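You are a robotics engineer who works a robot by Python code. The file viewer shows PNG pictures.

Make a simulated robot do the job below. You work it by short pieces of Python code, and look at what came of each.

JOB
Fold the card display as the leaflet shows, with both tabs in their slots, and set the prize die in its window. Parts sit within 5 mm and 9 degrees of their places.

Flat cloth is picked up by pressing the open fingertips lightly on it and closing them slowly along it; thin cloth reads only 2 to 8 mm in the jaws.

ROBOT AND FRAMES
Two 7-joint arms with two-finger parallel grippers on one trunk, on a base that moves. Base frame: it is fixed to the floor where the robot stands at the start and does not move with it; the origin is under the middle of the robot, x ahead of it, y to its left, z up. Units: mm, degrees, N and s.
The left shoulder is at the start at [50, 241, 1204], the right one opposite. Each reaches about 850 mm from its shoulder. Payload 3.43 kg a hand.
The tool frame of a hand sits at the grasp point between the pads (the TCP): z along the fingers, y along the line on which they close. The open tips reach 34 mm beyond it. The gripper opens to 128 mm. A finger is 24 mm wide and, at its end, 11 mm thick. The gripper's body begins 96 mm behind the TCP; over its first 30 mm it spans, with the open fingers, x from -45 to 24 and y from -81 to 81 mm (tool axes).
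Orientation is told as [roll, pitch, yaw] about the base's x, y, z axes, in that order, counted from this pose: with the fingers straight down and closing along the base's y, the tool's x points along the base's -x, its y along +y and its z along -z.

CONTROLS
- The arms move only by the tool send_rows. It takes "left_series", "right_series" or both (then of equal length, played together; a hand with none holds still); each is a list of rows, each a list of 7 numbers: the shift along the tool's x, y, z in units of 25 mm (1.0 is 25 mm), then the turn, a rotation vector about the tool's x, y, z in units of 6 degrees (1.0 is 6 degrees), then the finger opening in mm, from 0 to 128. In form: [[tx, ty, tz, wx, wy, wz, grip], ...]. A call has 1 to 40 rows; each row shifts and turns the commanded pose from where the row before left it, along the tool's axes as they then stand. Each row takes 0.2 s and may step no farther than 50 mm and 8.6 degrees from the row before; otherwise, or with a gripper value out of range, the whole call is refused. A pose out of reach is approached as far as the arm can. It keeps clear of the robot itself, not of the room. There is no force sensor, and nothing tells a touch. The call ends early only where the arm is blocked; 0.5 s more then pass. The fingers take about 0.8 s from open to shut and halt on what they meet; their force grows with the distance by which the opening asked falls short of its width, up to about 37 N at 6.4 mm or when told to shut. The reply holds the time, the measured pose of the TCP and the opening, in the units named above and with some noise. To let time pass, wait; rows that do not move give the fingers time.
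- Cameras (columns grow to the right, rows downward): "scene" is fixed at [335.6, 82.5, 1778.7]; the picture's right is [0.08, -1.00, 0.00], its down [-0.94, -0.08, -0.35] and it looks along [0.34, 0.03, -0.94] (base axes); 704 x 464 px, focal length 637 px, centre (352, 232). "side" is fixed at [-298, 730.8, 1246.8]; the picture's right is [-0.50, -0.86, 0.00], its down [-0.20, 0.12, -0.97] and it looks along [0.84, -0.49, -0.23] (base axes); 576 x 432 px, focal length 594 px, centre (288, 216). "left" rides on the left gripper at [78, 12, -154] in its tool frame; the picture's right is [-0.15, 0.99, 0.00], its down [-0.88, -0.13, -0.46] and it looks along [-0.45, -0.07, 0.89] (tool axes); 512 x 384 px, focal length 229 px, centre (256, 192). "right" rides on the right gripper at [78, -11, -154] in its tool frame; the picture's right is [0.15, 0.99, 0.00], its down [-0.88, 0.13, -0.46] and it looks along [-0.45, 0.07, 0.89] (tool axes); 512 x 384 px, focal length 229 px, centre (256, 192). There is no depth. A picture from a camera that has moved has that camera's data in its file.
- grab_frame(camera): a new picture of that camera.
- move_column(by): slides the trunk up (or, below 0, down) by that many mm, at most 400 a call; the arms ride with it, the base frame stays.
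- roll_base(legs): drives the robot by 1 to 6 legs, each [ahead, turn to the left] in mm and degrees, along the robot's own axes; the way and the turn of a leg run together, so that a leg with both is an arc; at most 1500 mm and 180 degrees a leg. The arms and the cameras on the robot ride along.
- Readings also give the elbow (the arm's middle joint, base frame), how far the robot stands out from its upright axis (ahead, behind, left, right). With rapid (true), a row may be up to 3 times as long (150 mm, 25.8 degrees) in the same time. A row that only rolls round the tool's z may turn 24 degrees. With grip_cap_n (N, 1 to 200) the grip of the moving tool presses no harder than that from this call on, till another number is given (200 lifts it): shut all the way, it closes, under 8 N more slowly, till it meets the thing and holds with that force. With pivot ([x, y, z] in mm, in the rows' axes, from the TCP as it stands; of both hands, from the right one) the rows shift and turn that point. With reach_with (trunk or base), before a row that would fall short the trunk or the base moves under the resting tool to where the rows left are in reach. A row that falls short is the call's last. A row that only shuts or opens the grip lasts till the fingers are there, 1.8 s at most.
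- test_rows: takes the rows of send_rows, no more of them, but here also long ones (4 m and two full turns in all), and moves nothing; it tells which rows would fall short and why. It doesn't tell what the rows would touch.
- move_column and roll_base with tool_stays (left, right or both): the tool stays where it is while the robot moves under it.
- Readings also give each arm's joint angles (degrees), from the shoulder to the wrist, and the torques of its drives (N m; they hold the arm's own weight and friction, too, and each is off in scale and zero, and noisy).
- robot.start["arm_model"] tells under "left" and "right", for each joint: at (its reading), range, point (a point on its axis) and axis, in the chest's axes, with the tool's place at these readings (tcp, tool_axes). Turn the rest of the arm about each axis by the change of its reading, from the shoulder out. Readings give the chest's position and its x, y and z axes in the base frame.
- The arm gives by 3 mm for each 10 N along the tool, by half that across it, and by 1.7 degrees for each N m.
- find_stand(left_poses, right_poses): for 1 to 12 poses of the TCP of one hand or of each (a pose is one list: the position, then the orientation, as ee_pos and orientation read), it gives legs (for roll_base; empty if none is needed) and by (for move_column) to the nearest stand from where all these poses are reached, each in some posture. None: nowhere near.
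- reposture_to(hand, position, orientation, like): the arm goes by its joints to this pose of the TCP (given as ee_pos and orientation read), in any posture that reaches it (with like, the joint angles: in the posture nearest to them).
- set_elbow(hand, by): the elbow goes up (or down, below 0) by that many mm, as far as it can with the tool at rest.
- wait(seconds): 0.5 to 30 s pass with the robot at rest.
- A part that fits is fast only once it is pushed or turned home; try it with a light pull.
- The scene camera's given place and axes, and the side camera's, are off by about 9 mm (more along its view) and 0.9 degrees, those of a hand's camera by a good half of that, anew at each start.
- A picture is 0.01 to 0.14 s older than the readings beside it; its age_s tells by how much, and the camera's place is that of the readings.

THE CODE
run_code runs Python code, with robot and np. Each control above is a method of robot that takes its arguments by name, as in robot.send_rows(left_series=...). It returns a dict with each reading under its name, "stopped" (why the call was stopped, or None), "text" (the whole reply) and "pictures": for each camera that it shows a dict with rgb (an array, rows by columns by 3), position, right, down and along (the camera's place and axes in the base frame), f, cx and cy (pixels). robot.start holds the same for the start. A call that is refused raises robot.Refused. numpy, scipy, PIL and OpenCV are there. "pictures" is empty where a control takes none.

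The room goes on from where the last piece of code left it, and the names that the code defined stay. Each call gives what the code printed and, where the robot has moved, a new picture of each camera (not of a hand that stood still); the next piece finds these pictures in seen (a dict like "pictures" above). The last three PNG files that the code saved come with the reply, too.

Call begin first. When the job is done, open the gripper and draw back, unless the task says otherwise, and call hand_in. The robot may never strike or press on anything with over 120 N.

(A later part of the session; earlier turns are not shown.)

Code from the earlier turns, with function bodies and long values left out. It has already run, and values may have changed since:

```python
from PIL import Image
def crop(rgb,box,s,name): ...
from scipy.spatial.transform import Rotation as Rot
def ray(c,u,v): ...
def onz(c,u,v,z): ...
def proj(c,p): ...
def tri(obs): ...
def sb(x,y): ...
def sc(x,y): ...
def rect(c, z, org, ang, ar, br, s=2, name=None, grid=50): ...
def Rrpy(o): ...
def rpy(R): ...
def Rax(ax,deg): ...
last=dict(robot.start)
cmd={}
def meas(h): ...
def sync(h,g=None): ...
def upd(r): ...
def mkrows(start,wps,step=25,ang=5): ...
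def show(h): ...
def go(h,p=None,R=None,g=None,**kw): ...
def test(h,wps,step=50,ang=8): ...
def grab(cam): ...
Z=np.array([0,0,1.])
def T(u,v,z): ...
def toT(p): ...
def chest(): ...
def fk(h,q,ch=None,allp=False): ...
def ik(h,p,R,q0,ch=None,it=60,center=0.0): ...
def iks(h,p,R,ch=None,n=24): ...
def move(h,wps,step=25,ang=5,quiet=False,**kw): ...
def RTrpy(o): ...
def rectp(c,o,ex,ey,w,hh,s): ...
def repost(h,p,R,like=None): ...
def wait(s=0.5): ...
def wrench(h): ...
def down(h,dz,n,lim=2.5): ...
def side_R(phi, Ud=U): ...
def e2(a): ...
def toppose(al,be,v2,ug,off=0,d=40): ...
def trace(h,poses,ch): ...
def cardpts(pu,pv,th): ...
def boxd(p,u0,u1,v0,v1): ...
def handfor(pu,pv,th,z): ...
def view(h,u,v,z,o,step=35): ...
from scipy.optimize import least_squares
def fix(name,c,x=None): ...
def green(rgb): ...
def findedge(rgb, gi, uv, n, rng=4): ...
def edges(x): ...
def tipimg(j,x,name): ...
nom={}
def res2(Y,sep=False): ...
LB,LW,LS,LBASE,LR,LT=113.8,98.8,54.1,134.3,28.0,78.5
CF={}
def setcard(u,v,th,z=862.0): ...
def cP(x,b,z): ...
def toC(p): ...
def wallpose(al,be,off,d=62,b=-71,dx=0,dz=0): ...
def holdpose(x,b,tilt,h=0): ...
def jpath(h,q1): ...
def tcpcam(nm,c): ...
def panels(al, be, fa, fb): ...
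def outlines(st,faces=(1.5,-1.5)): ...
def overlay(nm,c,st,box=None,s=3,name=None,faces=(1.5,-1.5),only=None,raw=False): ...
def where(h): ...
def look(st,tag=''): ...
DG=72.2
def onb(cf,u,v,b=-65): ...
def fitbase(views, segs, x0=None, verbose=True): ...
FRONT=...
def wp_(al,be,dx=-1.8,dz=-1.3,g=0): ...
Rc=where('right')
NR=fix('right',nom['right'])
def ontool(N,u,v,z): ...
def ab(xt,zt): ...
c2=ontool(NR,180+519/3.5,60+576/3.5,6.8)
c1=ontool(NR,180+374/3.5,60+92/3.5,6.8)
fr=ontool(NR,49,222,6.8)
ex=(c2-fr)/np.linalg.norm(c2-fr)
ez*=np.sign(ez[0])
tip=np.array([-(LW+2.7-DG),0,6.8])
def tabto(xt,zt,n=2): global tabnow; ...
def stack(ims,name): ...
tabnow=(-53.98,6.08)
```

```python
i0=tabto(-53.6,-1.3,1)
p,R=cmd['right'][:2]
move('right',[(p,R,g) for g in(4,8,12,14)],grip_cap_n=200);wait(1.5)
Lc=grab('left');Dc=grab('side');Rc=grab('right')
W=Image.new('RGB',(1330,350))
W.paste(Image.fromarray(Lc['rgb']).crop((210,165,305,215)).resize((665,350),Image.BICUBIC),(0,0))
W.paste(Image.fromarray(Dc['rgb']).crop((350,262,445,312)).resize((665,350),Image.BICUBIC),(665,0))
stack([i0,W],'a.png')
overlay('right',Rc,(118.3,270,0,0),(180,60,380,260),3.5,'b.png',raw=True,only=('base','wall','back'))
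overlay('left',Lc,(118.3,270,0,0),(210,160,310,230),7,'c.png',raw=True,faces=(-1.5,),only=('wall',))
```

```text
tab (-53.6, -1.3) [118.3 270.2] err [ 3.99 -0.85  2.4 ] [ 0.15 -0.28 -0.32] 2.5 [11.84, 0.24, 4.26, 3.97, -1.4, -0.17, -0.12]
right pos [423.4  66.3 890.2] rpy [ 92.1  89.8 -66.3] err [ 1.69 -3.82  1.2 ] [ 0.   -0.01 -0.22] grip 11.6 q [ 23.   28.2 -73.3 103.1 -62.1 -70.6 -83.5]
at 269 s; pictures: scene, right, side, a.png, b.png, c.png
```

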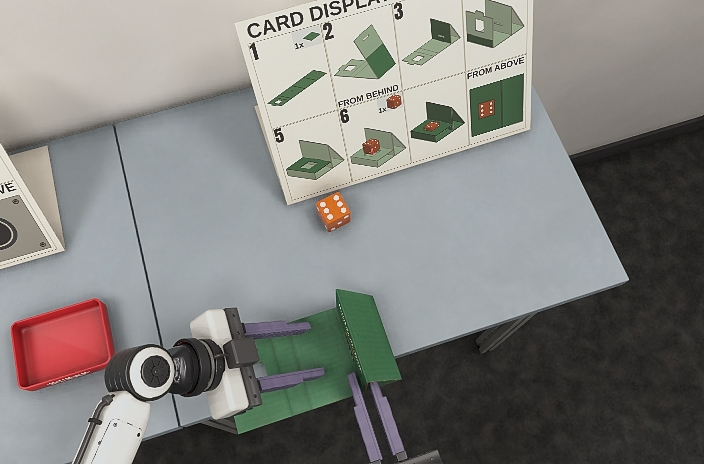

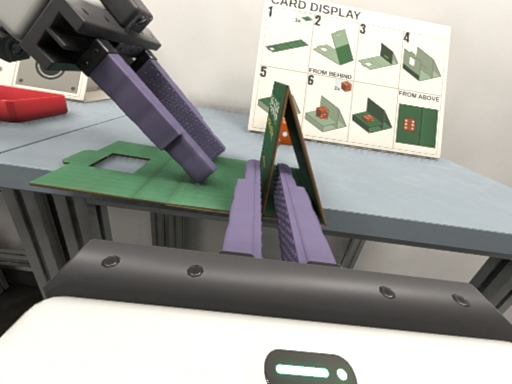

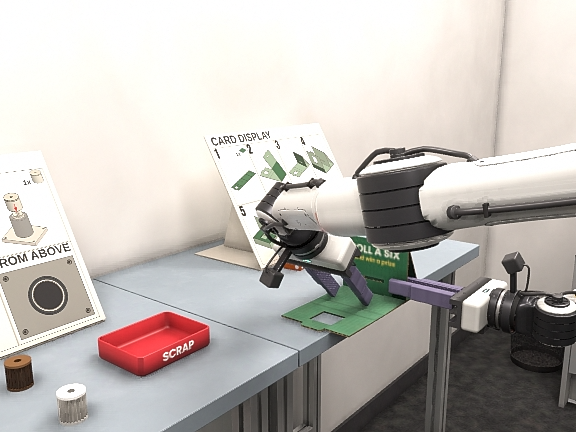

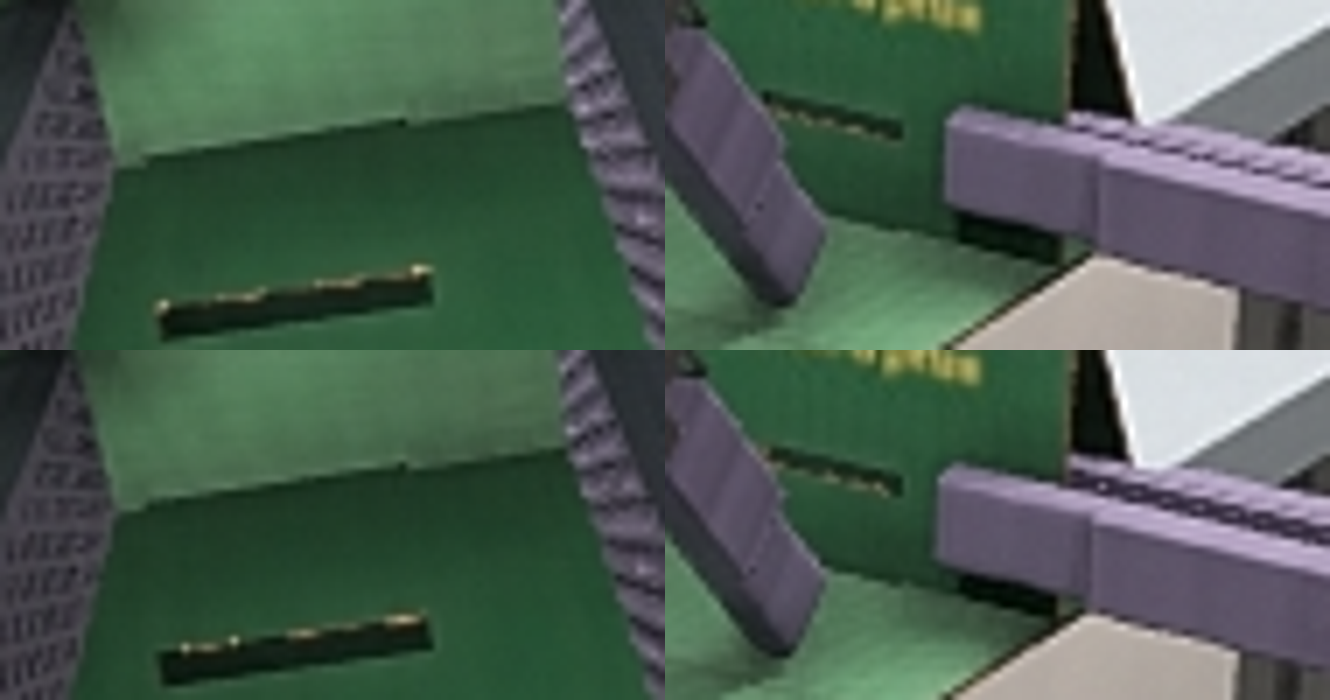

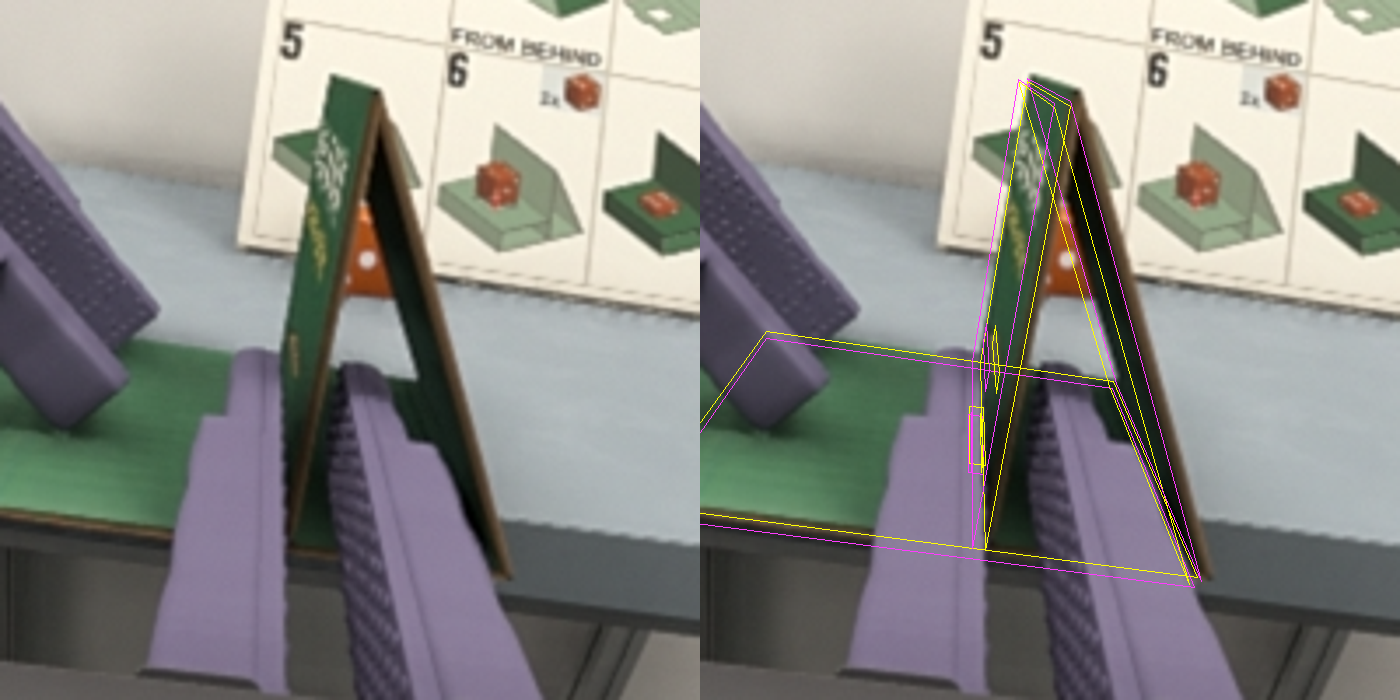

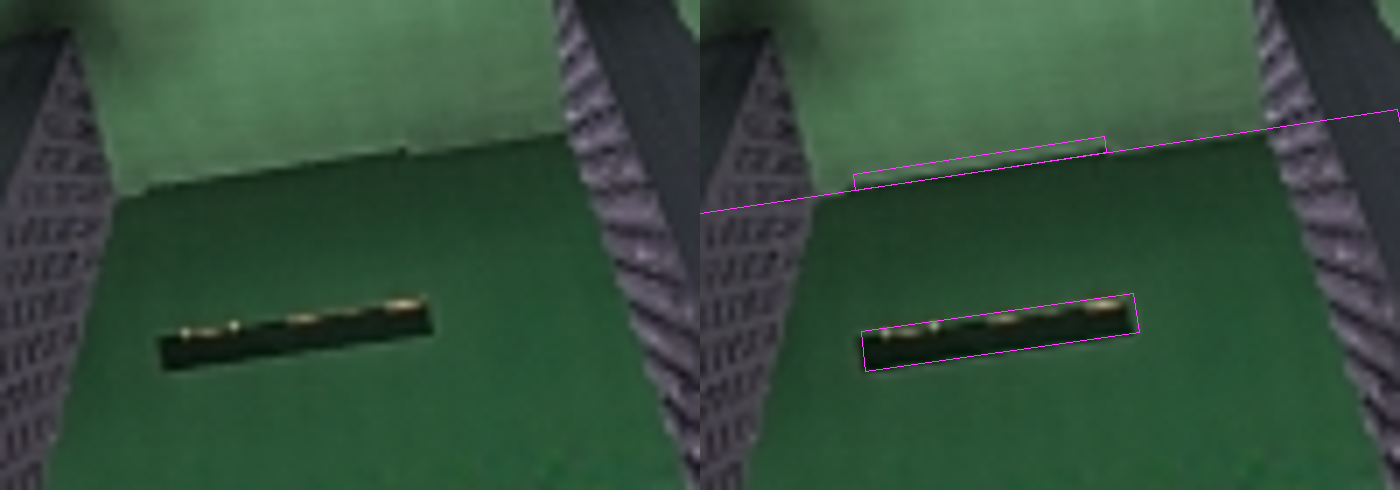

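```python
go('right',cmd['right'][0]-CF['U']*50,step=7);wait(0.5)
Rc=grab('right')
overlay('right',Rc,(118.3,270,0,0),(180,60,380,260),3.5,'b.png',raw=True,only=('base','wall','back'))
go('right',cP(20,-135,150),step=20,g=50)
def ridgepose(h,b=20):
    z=-Z;xx=-CF['X'];R=np.column_stack([xx,np.cross(z,xx),z])
    return cP(-54.1,b,101.5+34+h),R
def topp(fa,fb,off=0,d=40,b=-73,dx=0,dz=0):
    q=np.array([-LBASE,0])+LR*e2(180-fa)+d*e2(180-fb)
    return cP(q[0]+dx,b,q[1]+dz),side_R(180-fb+off,CF['U'])
for o in iks('right',*ridgepose(0),n=12):print(o)
tp=[(a,a) for a in range(0,106,15)]+[(70,b) for b in range(105,181,15)]
for r in trace('left',[topp(a,b) for a,b in tp],None):print(r)
```

```text
right pos [376.8  50.1 889.9] rpy [ 97.9  89.7 -60.5] err [ 1.51 -1.43  0.9 ] [-0.08 -0.08 -0.22] grip 13.6 q [ 17.9  30.  -75.5 109.2 -66.7 -75.  -84.9]
right pos [ 393.   -25.6 1012.7] rpy [ 63.1  89.5 -95.3] err [ 1.08 -1.71  0.7 ] [-0.31  0.12 -0.23] grip 49.9 q [ 20.7  48.3 -67.6 137.4 -51.7 -77.8 -97.1]
(array([ 96.9 ,   8.82, -98.2 ,  46.39, -80.13,  89.61, -51.89]), 25.39449042149805, array([ 340.86, -147.31, 1232.22]))
(array([ 93.64,   9.05, -90.04,  46.38,  92.25, -92.89, 128.46]), 22.107393927910948, array([ 342.38, -147.8 , 1217.5 ]))
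(array([  79.54,    4.25,  -52.4 ,   46.37,   55.69, -107.59,  124.18]), 7.412481584416682, array([ 332.75, -128.2 , 1153.54]))
(array([  75.38,    0.13,  -38.25,   46.37,   40.32, -112.08,  119.88]), 2.9157217681433423, array([ 322.27, -112.16, 1134.79]))
(9.8, np.float64(0.0), array([ 10.88,  13.9 , -59.09,  92.51, -75.88, -56.61,   4.33]), array([  49.57,    2.25, -105.85,   83.36,  -39.57,  -92.38, -162.19]))
at 273 s; pictures: scene, right, side, b.png
```

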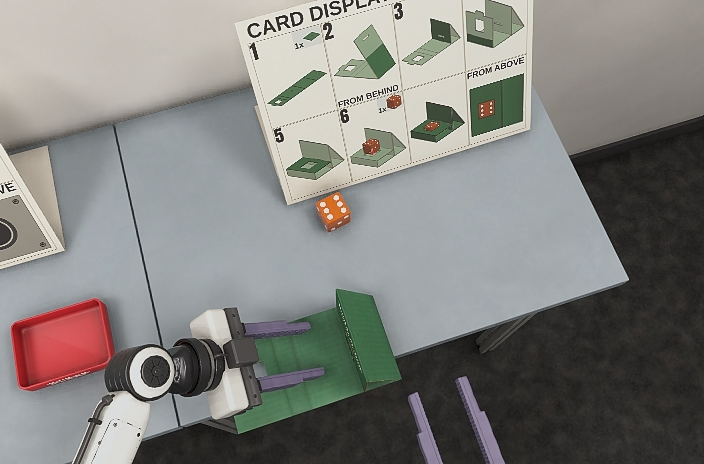

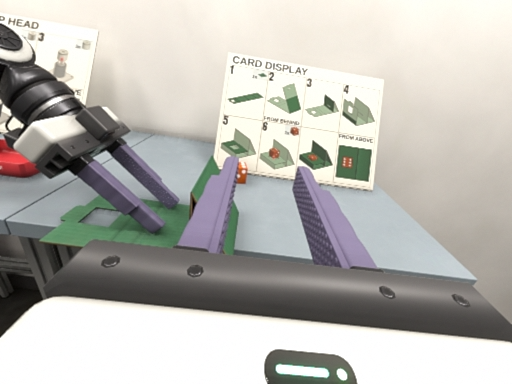

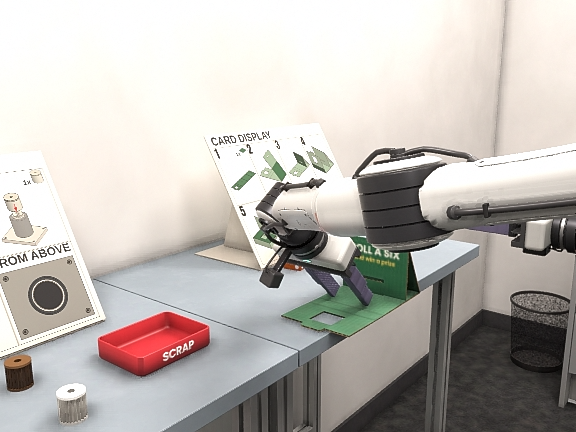

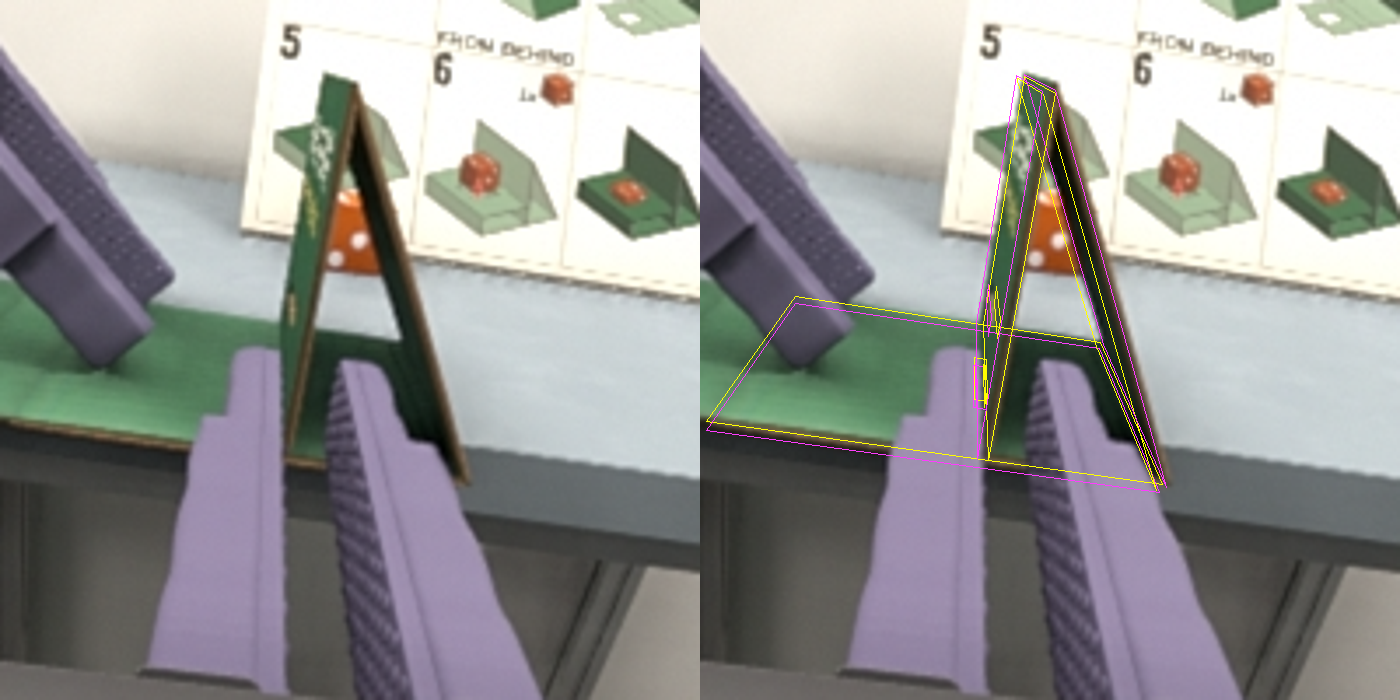

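```python
go('left',*holdpose(-116,14,45,5),step=3,quiet=True)
go('left',*holdpose(-200,0,45,90),step=20,quiet=True)
go('left',T(400,230,1060),RTrpy([0,-10,-80]),24,step=25)
go('right',T(370,-330,1040),step=25)
ptR=T(440,-320,1100);RtR=ridgepose(0)[1]
qR,e,m=ik('right',ptR,RtR,[97,40,-90,80,-80,95,-60]);print(qR,e,m);print(jpath('right',qR))
ptL=T(340,200,990);RtL=side_R(180,CF['U'])
qL,e,m=ik('left',ptL,RtL,[5,40,-55,120,-70,-60,0]);print(qL,e,m);print(jpath('left',qL))
```

```text
left pos [ 280.4  365.7 1062.8] rpy [  0.2 -10.3 -57.8] err [-0.5  -0.36  2.8 ] [-0.15 -0.33 -0.36] grip 24.3 q [ 111.4   47.7 -103.1   91.5  110.6  -84.4  -38.3]
right pos [ 471.7 -165.5 1039.4] rpy [ 69.2  89.6 -88.9] err [ 3.29 -3.03 -0.6 ] [-0.22  0.07  0.07] grip 49.9 q [ 17.6  86.4 -57.7 137.4 -47.5 -60.6 -63.8]
[105.66  44.76 -90.15  72.7  -82.48 103.66 -60.1 ] 5.142039174547972e-07 11.344045500268521
[[ 403.78 -333.73 1039.57]
 [ 441.33 -268.78 1036.58]
 [ 462.79 -209.1  1027.58]
 [ 471.86 -164.51 1010.92]
 [ 473.78 -143.92  990.1 ]
 [ 473.   -152.9   973.82]
 [ 470.58 -191.26  974.18]
 [ 462.45 -251.65 1002.81]
 [ 440.   -320.   1066.  ]]
[  0.53  49.74 -50.25 136.28 -58.31 -62.75  -4.25] 1.218274310056461e-07 7.71610453786613
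[[ 399.22  224.02 1029.14]
 [ 420.69  240.46  952.96]
 [ 438.87  243.41  897.48]
 [ 451.68  234.39  863.18]
 [ 456.67  218.92  850.78]
 [ 452.14  203.98  860.04]
 [ 437.12  195.13  888.93]
 [ 411.07  194.4   933.77]
 [ 374.    199.54  990.  ]]
at 280 s; pictures: scene, right, left, side
```

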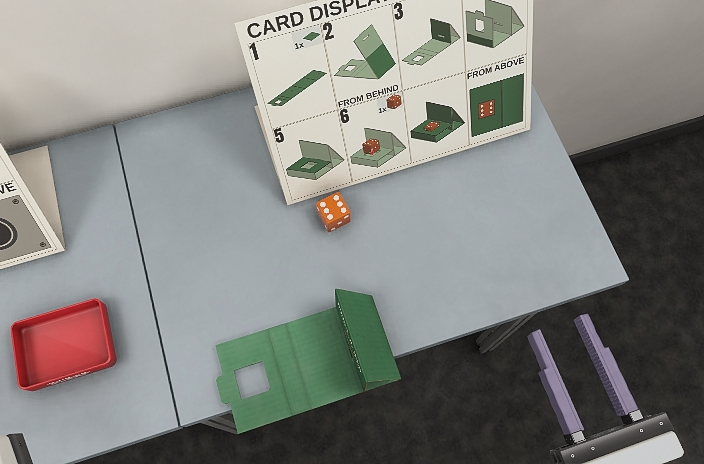

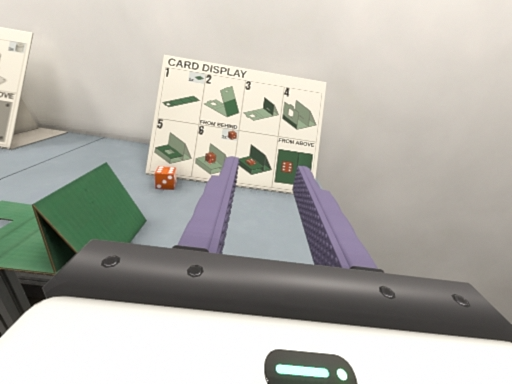

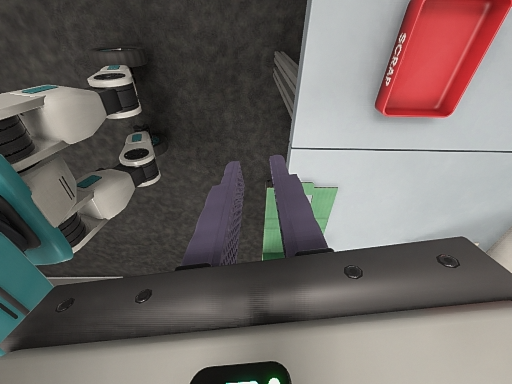

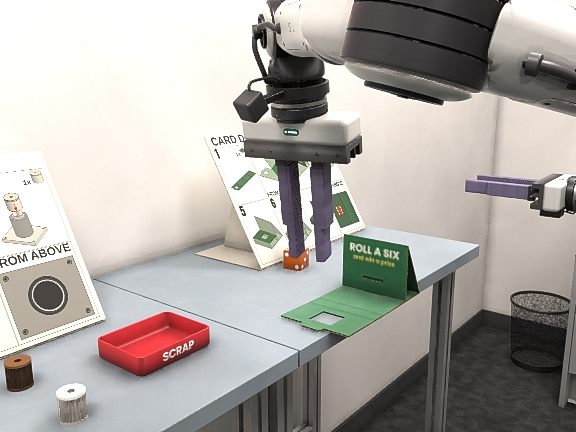

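```python
GP=np.array([[x,y,z] for x,y,z in[(0,40,34),(0,-40,34),(24,81,-96),(24,-81,-96),(-45,81,-96),(-45,-81,-96),(100,0,-140),(0,0,-236)]],float)
def clear(h,q0,q1):
    best=1e9;zmin=1e9
    for t in np.linspace(0,1,15):
        p,R=fk(h,q0+(q1-q0)*t);pts=toT(p+GP@R.T)
        for lo,hi in(((458,-530,0),(1000,1500,905)),((420,-160,855),(560,105,965)),((725,-500,855),(1000,700,1130))):
            d=np.linalg.norm(np.maximum(np.maximum(np.array(lo)-pts,pts-np.array(hi)),0),axis=1).min();best=min(best,d)
        zmin=min(zmin,toT(p)[2])
    return round(best),round(zmin)
qr=np.array(last['right_joint angles']);ql=np.array(last['left_joint angles'])
for s in[(370,-330,1040),(380,-450,1060),(380,-500,1120)]:
    q0,e0,m0=ik('right',T(*s),cmd['right'][1],qr)
    for en in[(400,-450,1120),(380,-520,1120),(330,-450,1050)]:
        q1,e1,m1=ik('right',T(*en),RtR,qR);print('R',s,en,round(e0+e1),round(m0),round(m1),clear('right',q0,q1))
for s in[(400,230,1060),(330,300,1130),(280,330,1150)]:
    q0,e0,m0=ik('left',T(*s),cmd['left'][1],ql)
    for en in[(340,200,990),(340,100,1040),(340,400,1040),(300,420,1000)]:
        q1,e1,m1=ik('left',T(*en),RtL,qL);print('L',s,en,round(e0+e1),round(m0),round(m1),clear('left',q0,q1),q1)
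```

```text
R (370, -330, 1040) (400, -450, 1120) 0 6 6 (34, 1003)
R (370, -330, 1040) (380, -520, 1120) 0 6 5 (51, 1000)
R (370, -330, 1040) (330, -450, 1050) 0 6 13 (38, 991)
R (380, -450, 1060) (400, -450, 1120) 0 19 6 (37, 979)
R (380, -450, 1060) (380, -520, 1120) 0 19 5 (33, 980)
R (380, -450, 1060) (330, -450, 1050) 0 19 13 (57, 975)
R (380, -500, 1120) (400, -450, 1120) 0 22 6 (53, 994)
R (380, -500, 1120) (380, -520, 1120) 0 22 5 (52, 996)
R (380, -500, 1120) (330, -450, 1050) 0 22 13 (67, 985)
L (400, 230, 1060) (340, 200, 990) 0 31 8 (0, 875) [  0.53  49.74 -50.25 136.28 -58.31 -62.75  -4.25]
L (400, 230, 1060) (340, 100, 1040) 0 31 7 (0, 891) [ 10.15  25.89 -58.55 136.65 -55.93 -72.67 -28.5 ]
L (400, 230, 1060) (340, 400, 1040) 0 31 10 (10, 884) [-14.25 108.35 -39.94 133.78 -60.77 -67.42  56.93]
L (400, 230, 1060) (300, 420, 1000) 0 31 14 (22, 856) [-21.78 106.92 -45.78 129.95 -70.81 -76.09  62.37]
L (330, 300, 1130) (340, 200, 990) 0 18 8 (21, 923) [  0.53  49.74 -50.25 136.28 -58.31 -62.75  -4.25]
L (330, 300, 1130) (340, 100, 1040) 0 18 7 (0, 936) [ 10.15  25.89 -58.55 136.65 -55.93 -72.67 -28.5 ]
L (330, 300, 1130) (340, 400, 1040) 0 18 10 (82, 955) [-14.25 108.35 -39.94 133.78 -60.77 -67.42  56.93]
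L (330, 300, 1130) (300, 420, 1000) 0 18 14 (85, 931) [-21.78 106.92 -45.78 129.95 -70.81 -76.09  62.37]
L (280, 330, 1150) (340, 200, 990) 0 12 8 (21, 946) [  0.53  49.74 -50.25 136.28 -58.31 -62.75  -4.25]
L (280, 330, 1150) (340, 100, 1040) 0 12 7 (5, 959) [ 10.15  25.89 -58.55 136.65 -55.93 -72.67 -28.5 ]
L (280, 330, 1150) (340, 400, 1040) 0 12 10 (127, 991) [-14.25 108.35 -39.94 133.78 -60.77 -67.42  56.93]
L (280, 330, 1150) (300, 420, 1000) 0 12 14 (131, 969) [-21.78 106.92 -45.78 129.95 -70.81 -76.09  62.37]
at 280 s; pictures: none, as the robot has not moved
```

```python
ok=go('right',T(380,-500,1120),step=30)
q1,e1,m1=ik('right',T(330,-450,1050),RtR,qR);print(clear('right',np.array(last['right_joint angles']),q1))
if ok and clear('right',np.array(last['right_joint angles']),q1)[0]>50: repost('right',T(330,-450,1050),RtR,q1)
ok=go('left',T(280,330,1150),step=30)
q1,e1,m1=ik('left',T(340,400,1040),RtL,qL);print(clear('left',np.array(last['left_joint angles']),q1))
if ok and clear('left',np.array(last['left_joint angles']),q1)[0]>50: repost('left',T(340,400,1040),RtL,q1)
```

```text
right pos [ 545.9 -320.  1119.3] rpy [ 68.1  89.6 -90.1] err [ 2.93 -4.43 -0.7 ] [-0.22  0.07 -0.03] grip 49.9 q [ 26.2 115.  -61.1 121.4 -65.4 -40.1 -15.8]
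(67, 985)
right pos [ 477.6 -289.5 1049.9] rpy [  0.3   0.  -68.4] err [ 0.01 -0.87 -0.1 ] [ 0.11 -0.28 -0.22] grip 49.9 q [ 99.2  75.3 -85.7  95.3 -86.5 102.8 -68.3]
left pos [ 130.9  411.6 1152. ] rpy [  0.3 -10.4 -57.8] err [-0.78 -0.66  2.  ] [-0.18 -0.46 -0.35] grip 24.3 q [ 125.3   71.6  -96.9  107.4  116.3 -103.7  -39.7]
(127, 994)
left pos [ 159.8  500.6 1040.5] rpy [ 90.1  -0.1 -68.1] err [-0.37  0.66  0.5 ] [-0.06 -0.13  0.08] grip 24.3 q [ -9.9 106.7 -43.4 133.8 -61.4 -65.9  55.9]
at 294 s; pictures: scene, right, left, side
```

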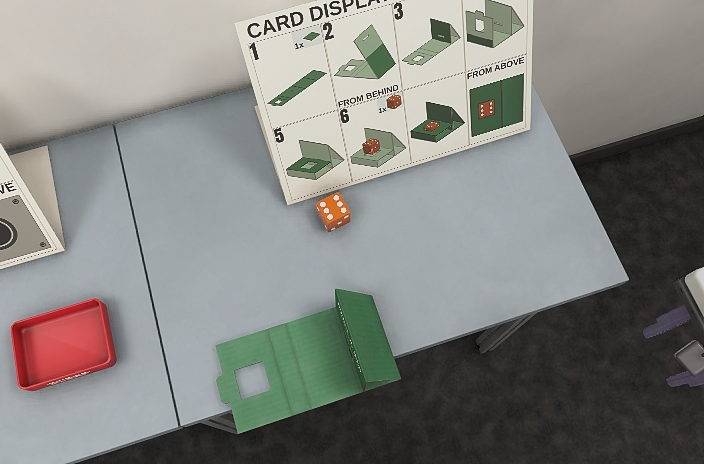

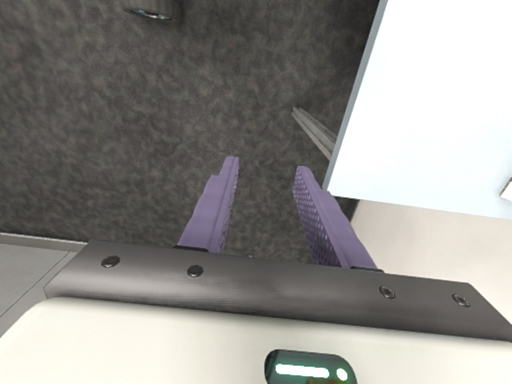

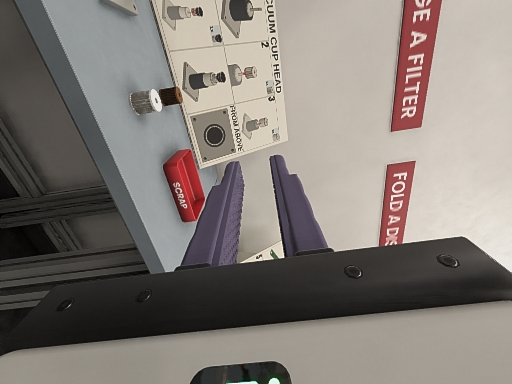

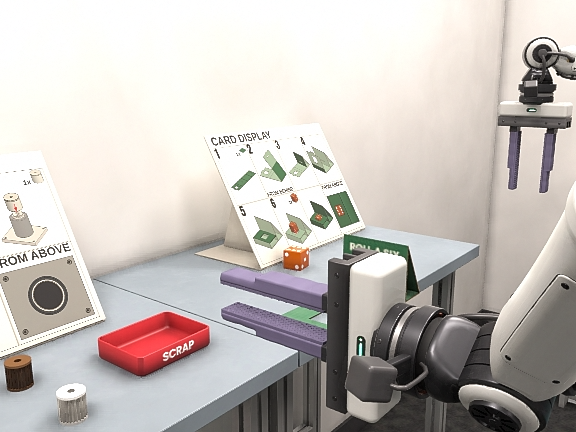

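```python
Sc=grab('scene')
x=fitbase([('scene',Sc)],FRONT);setcard(*x)
go('right',*ridgepose(45),50,step=30)
go('right',*ridgepose(6),step=12);wait(0.5)
go('left',cP(-202,-135,60),side_R(180,CF['U']),24,step=25)
go('left',*topp(0,0,b=-115),step=15);wait(0.6)
HOME=(118.3,270)
Rc=where('right');Lc=where('left');Dc=grab('side')
overlay('right',Rc,HOME+(0,0),(130,0,400,260),3.5,'a.png',faces=(1.5,))
overlay('left',Lc,HOME+(0,0),(180,90,330,270),4.5,'b.png',raw=True)
test('left',[topp(a,a)+(0,) for a in range(0,106,8)]+[topp(a,b)+(0,) for a,b in zip(np.linspace(100,68,10),np.linspace(112,178,10))]+[topp(90,180)+(0,)])
```

```text
fit [ 487.02 -154.95   -1.06] was [ 487.9  -154.5    -0.78] n 114 rms 0.13
right pos [ 506.4  102.3 1042.5] rpy [ -0.3   0.  -68.3] err [-1.51  0.53  0.  ] [-0.11  0.28  0.16] grip 49.9 q [ 97.1   8.1 -87.9  44.5 -87.2  97.4 -52. ]
right pos [ 507.1  102.  1004. ] rpy [  0.    0.  -68.4] err [-0.81  0.23  0.5 ] [0.   0.   0.06] grip 49.9 q [ 93.5   9.3 -89.   47.  -88.6  93.5 -51.1]
left pos [307.  182.1 922.3] rpy [ 90.3  -0.1 -68.4] err [-2.43 -0.32  0.3 ] [ 0.02 -0.32  0.06] grip 24.3 q [  4.1  17.8 -60.8 112.  -73.6 -62.3  -8.9]
left pos [327.6 190.4 861.4] rpy [ 90.3  -0.1 -68.4] err [-0.32  0.35 -0.6 ] [ 0.02 -0.32  0.06] grip 24.3 q [  6.5  16.6 -61.9  97.9 -78.8 -60.2   4.5]
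right card frame: cmd [-54.1  20.  141.5] read [-54.61  19.33 141.9 ] cam [-54.75  20.47 140.01] rot err cam [0.09 0.03 0.17]
left card frame: cmd [-202.3 -115.     0. ] read [-202.75 -115.17   -0.2 ] cam [-203.31 -114.64   -0.77] rot err cam [ 0.16 -0.1   0.04]
25 every row is in reach
at 305 s; pictures: scene, right, left, side, a.png, b.png
```

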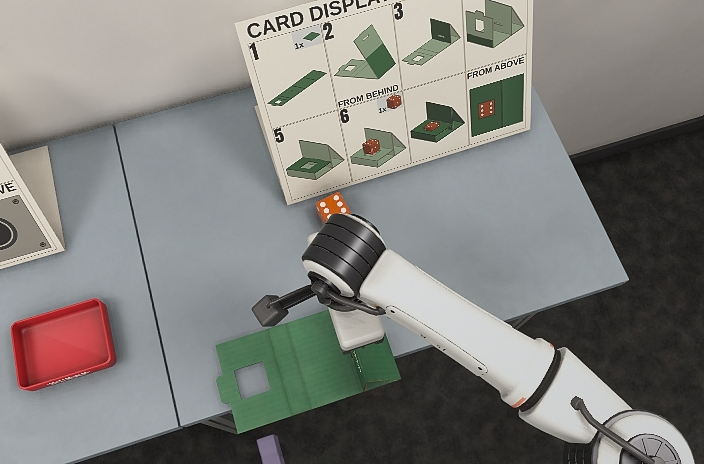

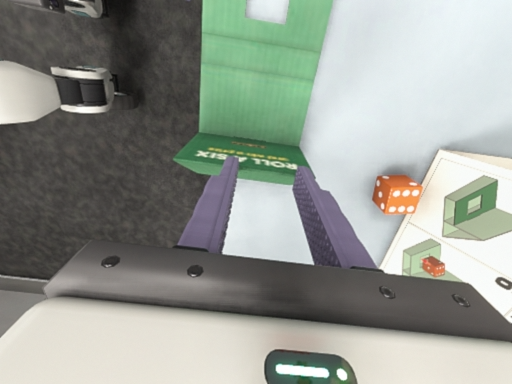

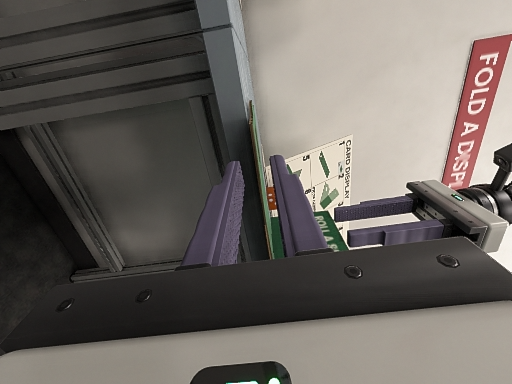

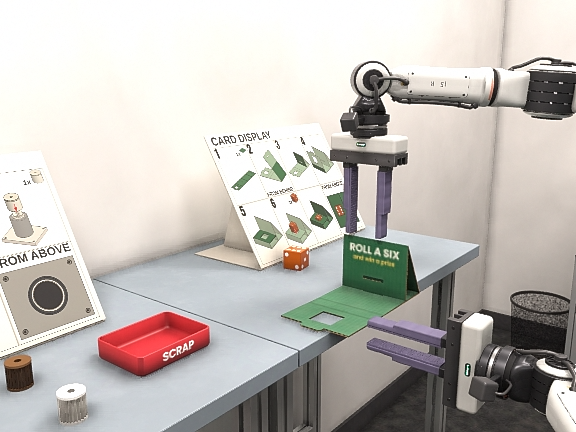

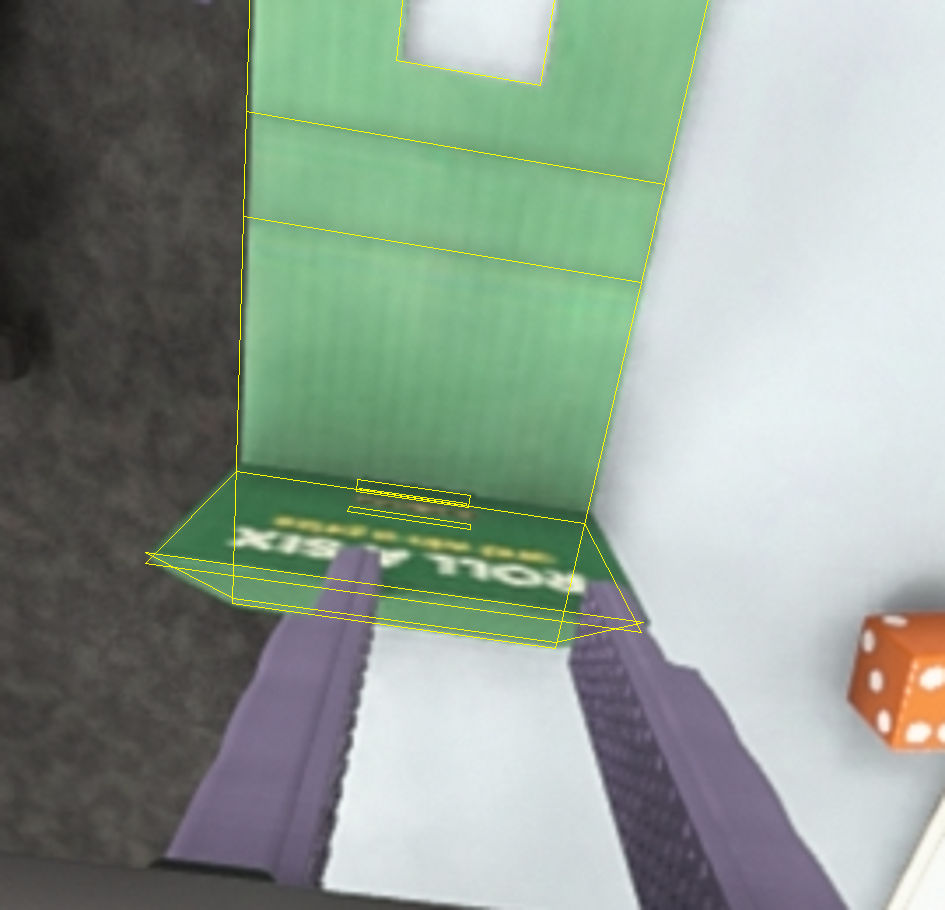

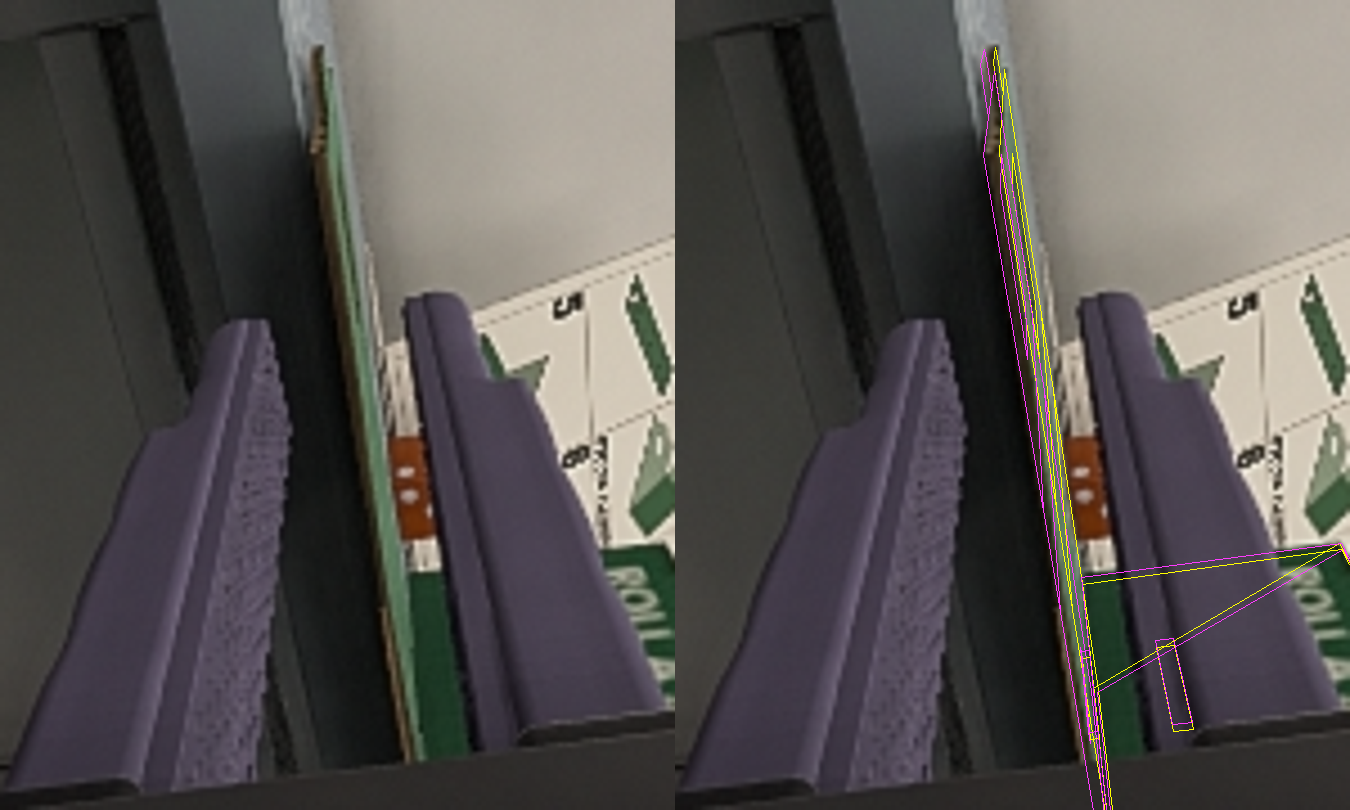

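```python
go('right',*ridgepose(2.5),step=3,quiet=True)
down('right',1.2,9,lim=4.5)
go('left',*topp(0,0),step=8);wait(0.5)
go('left',g=0,grip_cap_n=30);wait(1.0);show('left')
Lc=where('left');Rc=grab('right');Dc=grab('side')
overlay('right',Rc,HOME+(0,0),(130,0,400,260),3.5,'a.png',faces=(1.5,))
overlay('side',Dc,HOME+(0,0),(270,210,450,360),6,'b.png',faces=(1.5,))
```

```text
cmd z 998.8 meas 998.7 e -0.1 [24.12  1.1   5.1  -0.73  0.04  0.   -0.1 ]
cmd z 997.6 meas 998.0 e 0.4 [23.69  0.44  5.2  -0.79  0.03 -0.01 -0.08]
cmd z 996.4 meas 995.1 e -1.3 [23.52  0.89  5.16 -0.83  0.04  0.01 -0.09]
cmd z 995.2 meas 995.0 e -0.2 [21.99  0.15  4.4  -0.98  0.06  0.04 -0.1 ]
cmd z 994.0 meas 995.0 e 1.0 [21.67  0.47  4.64 -0.81  0.15  0.08 -0.08]
cmd z 992.8 meas 994.8 e 2.0 [19.29  0.01  3.7  -0.76  0.17  0.09 -0.11]
cmd z 991.6 meas 996.9 e 5.3 [18.32  0.52  3.32 -0.78  0.05  0.14 -0.1 ]
left pos [365.6 208.2 862.9] rpy [ 90.2  -0.1 -68.4] err [-1.39  2.73  0.9 ] [-0.02 -0.22  0.06] grip 24.3 q [ 11.1  14.6 -59.4  92.7 -75.9 -56.5   5.1]
left pos [365.6 207.9 862.7] rpy [ 89.9   0.1 -68.5] err [-1.39  2.43  0.7 ] [ 0.06  0.13 -0.04] grip 1.7 q [ 11.   14.6 -59.3  92.9 -75.5 -56.5   4.4]
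left pos [365.6 207.9 862.7] rpy [ 89.9   0.1 -68.5] err [-1.39  2.43  0.7 ] [ 0.06  0.13 -0.04] grip 1.7 q [ 11.   14.6 -59.3  92.9 -75.5 -56.5   4.4]
left card frame: cmd [-202.3  -73.     0. ] read [-205.07  -73.4     0.7 ] cam [-204.01  -72.59    0.68] rot err cam [-0.    0.22  0.06]
at 317 s; pictures: scene, right, left, side, a.png, b.png
```

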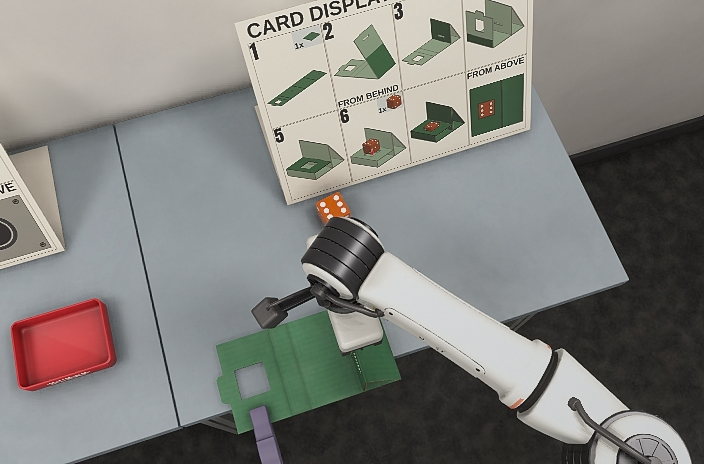

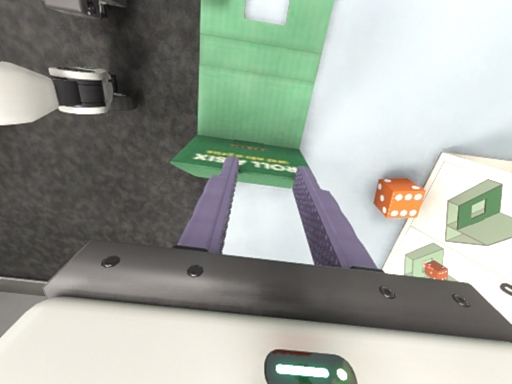

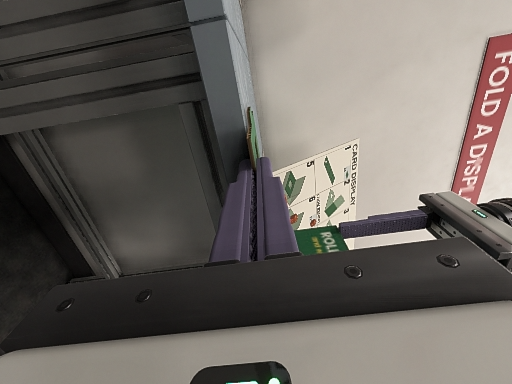

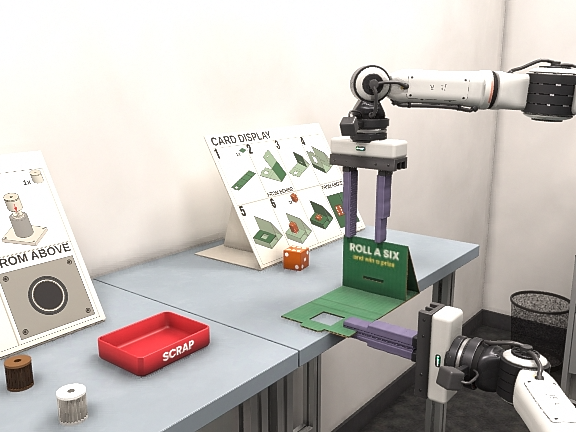

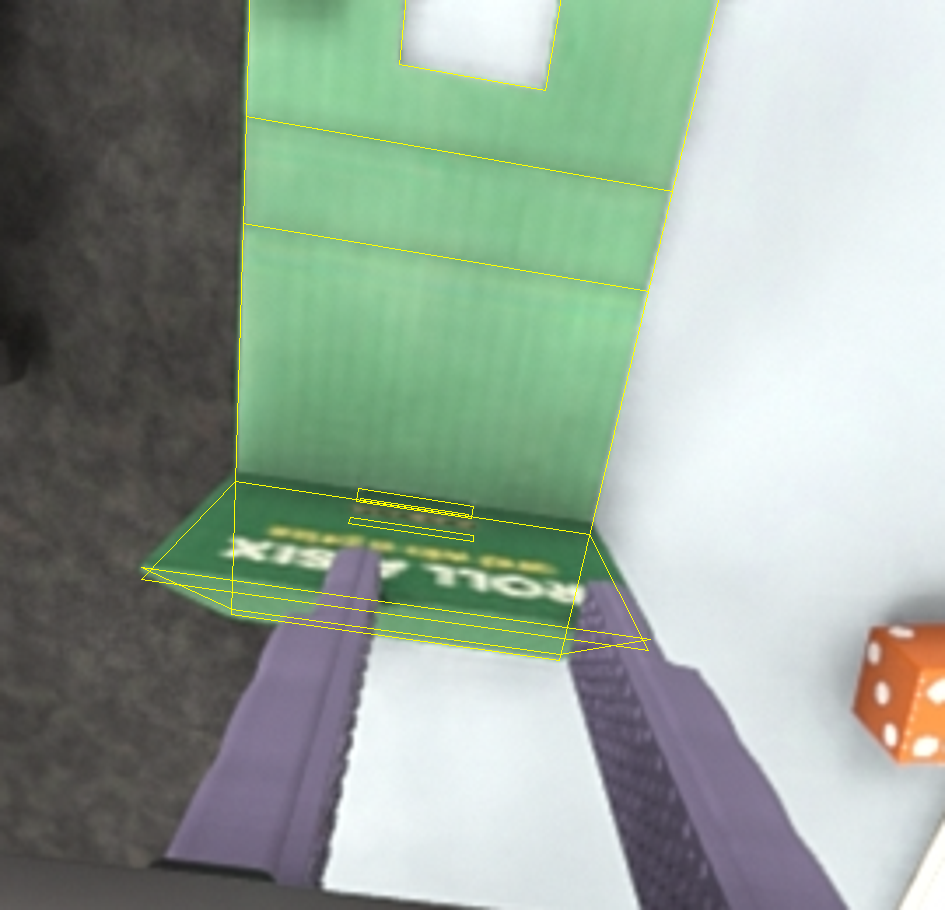

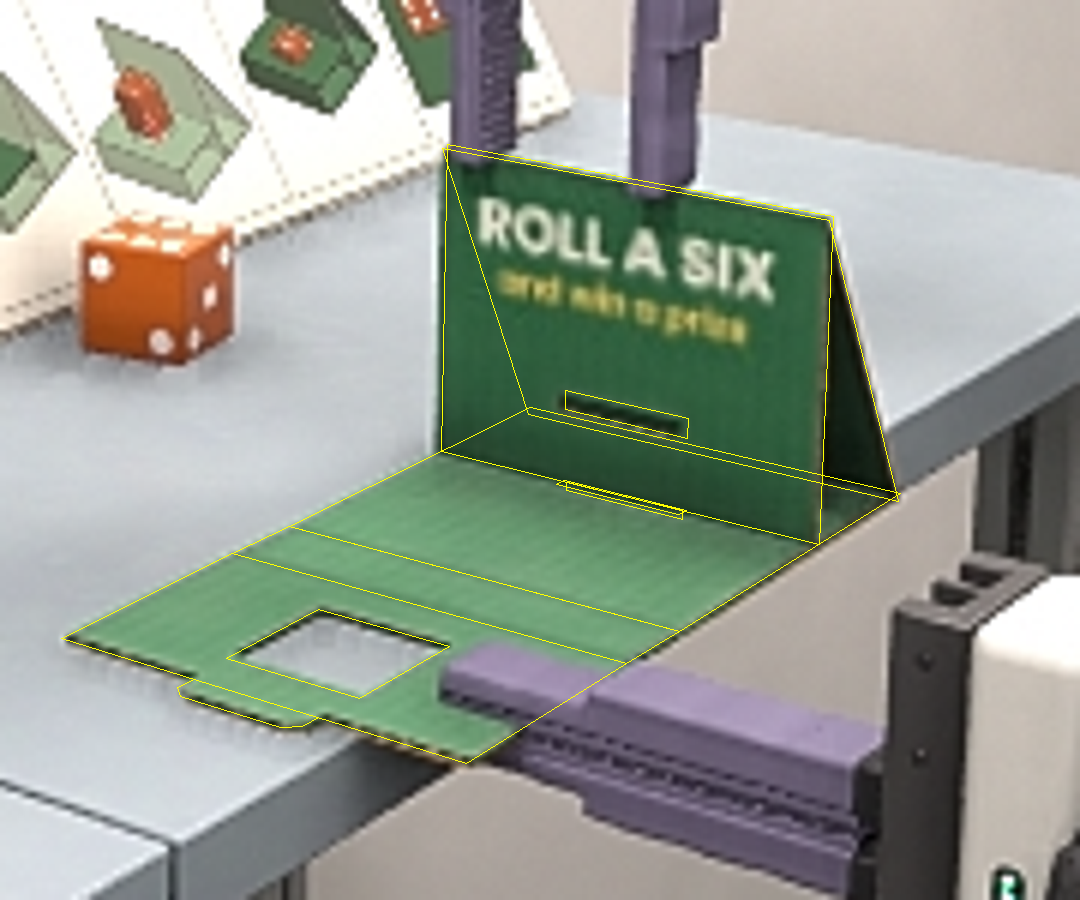

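```python
DT=42.0
def tp_(fa,fb,dx=1.2,dz=0.0,g=0): return topp(fa,fb,d=DT,dx=dx,dz=dz)+(g,)
def look2(fa,fb):
    wait(0.6);st=HOME+(fa,fb)
    Lc=where('left');Rc=grab('right');Dc=grab('side')
    overlay('right',Rc,st,(150,0,360,200),4,'a.png',faces=(1.5,))
    overlay('side',Dc,st,(290,220,450,350),6,'b.png',faces=(1.5,))
    overlay('left',Lc,st,(170,70,340,270),4,'c.png',raw=True)
    for h in('left','right'):print(h,toC(meas(h)[0])-toC(cmd[h][0]),last[h+'_grip_width'],last[h+'_joint torques'])
    return Lc,Rc,Dc
move('left',[tp_(a,a,dx=1.7) for a in np.arange(3,46,3)])
_=look2(45,45)
```

```text
left pos [372.3 189.  911.2] rpy [ 89.7  45.1 -68.6] err [-2.11  2.32 -0.3 ] [0.02 0.23 0.07] grip 1.7 q [ 16.5  14.3 -63.7 100.  -66.4 -63.3 -50.3]
left card frame: cmd [-182.1  -73.    49.5] read [-184.77  -73.99   49.2 ] cam [-184.78  -71.56   48.75] rot err cam [-0.13  0.15  0.22]
left [-2.68 -0.99 -0.3 ] 1.7 [10.26, -5.34, 1.82, 7.38, -1.69, 1.28, 0.21]
right [1.06 1.4  4.5 ] 49.9 [18.08, -0.8, 4.11, -0.47, 0.7, -0.23, -0.04]
at 321 s; pictures: scene, left, side, a.png, b.png, c.png
```

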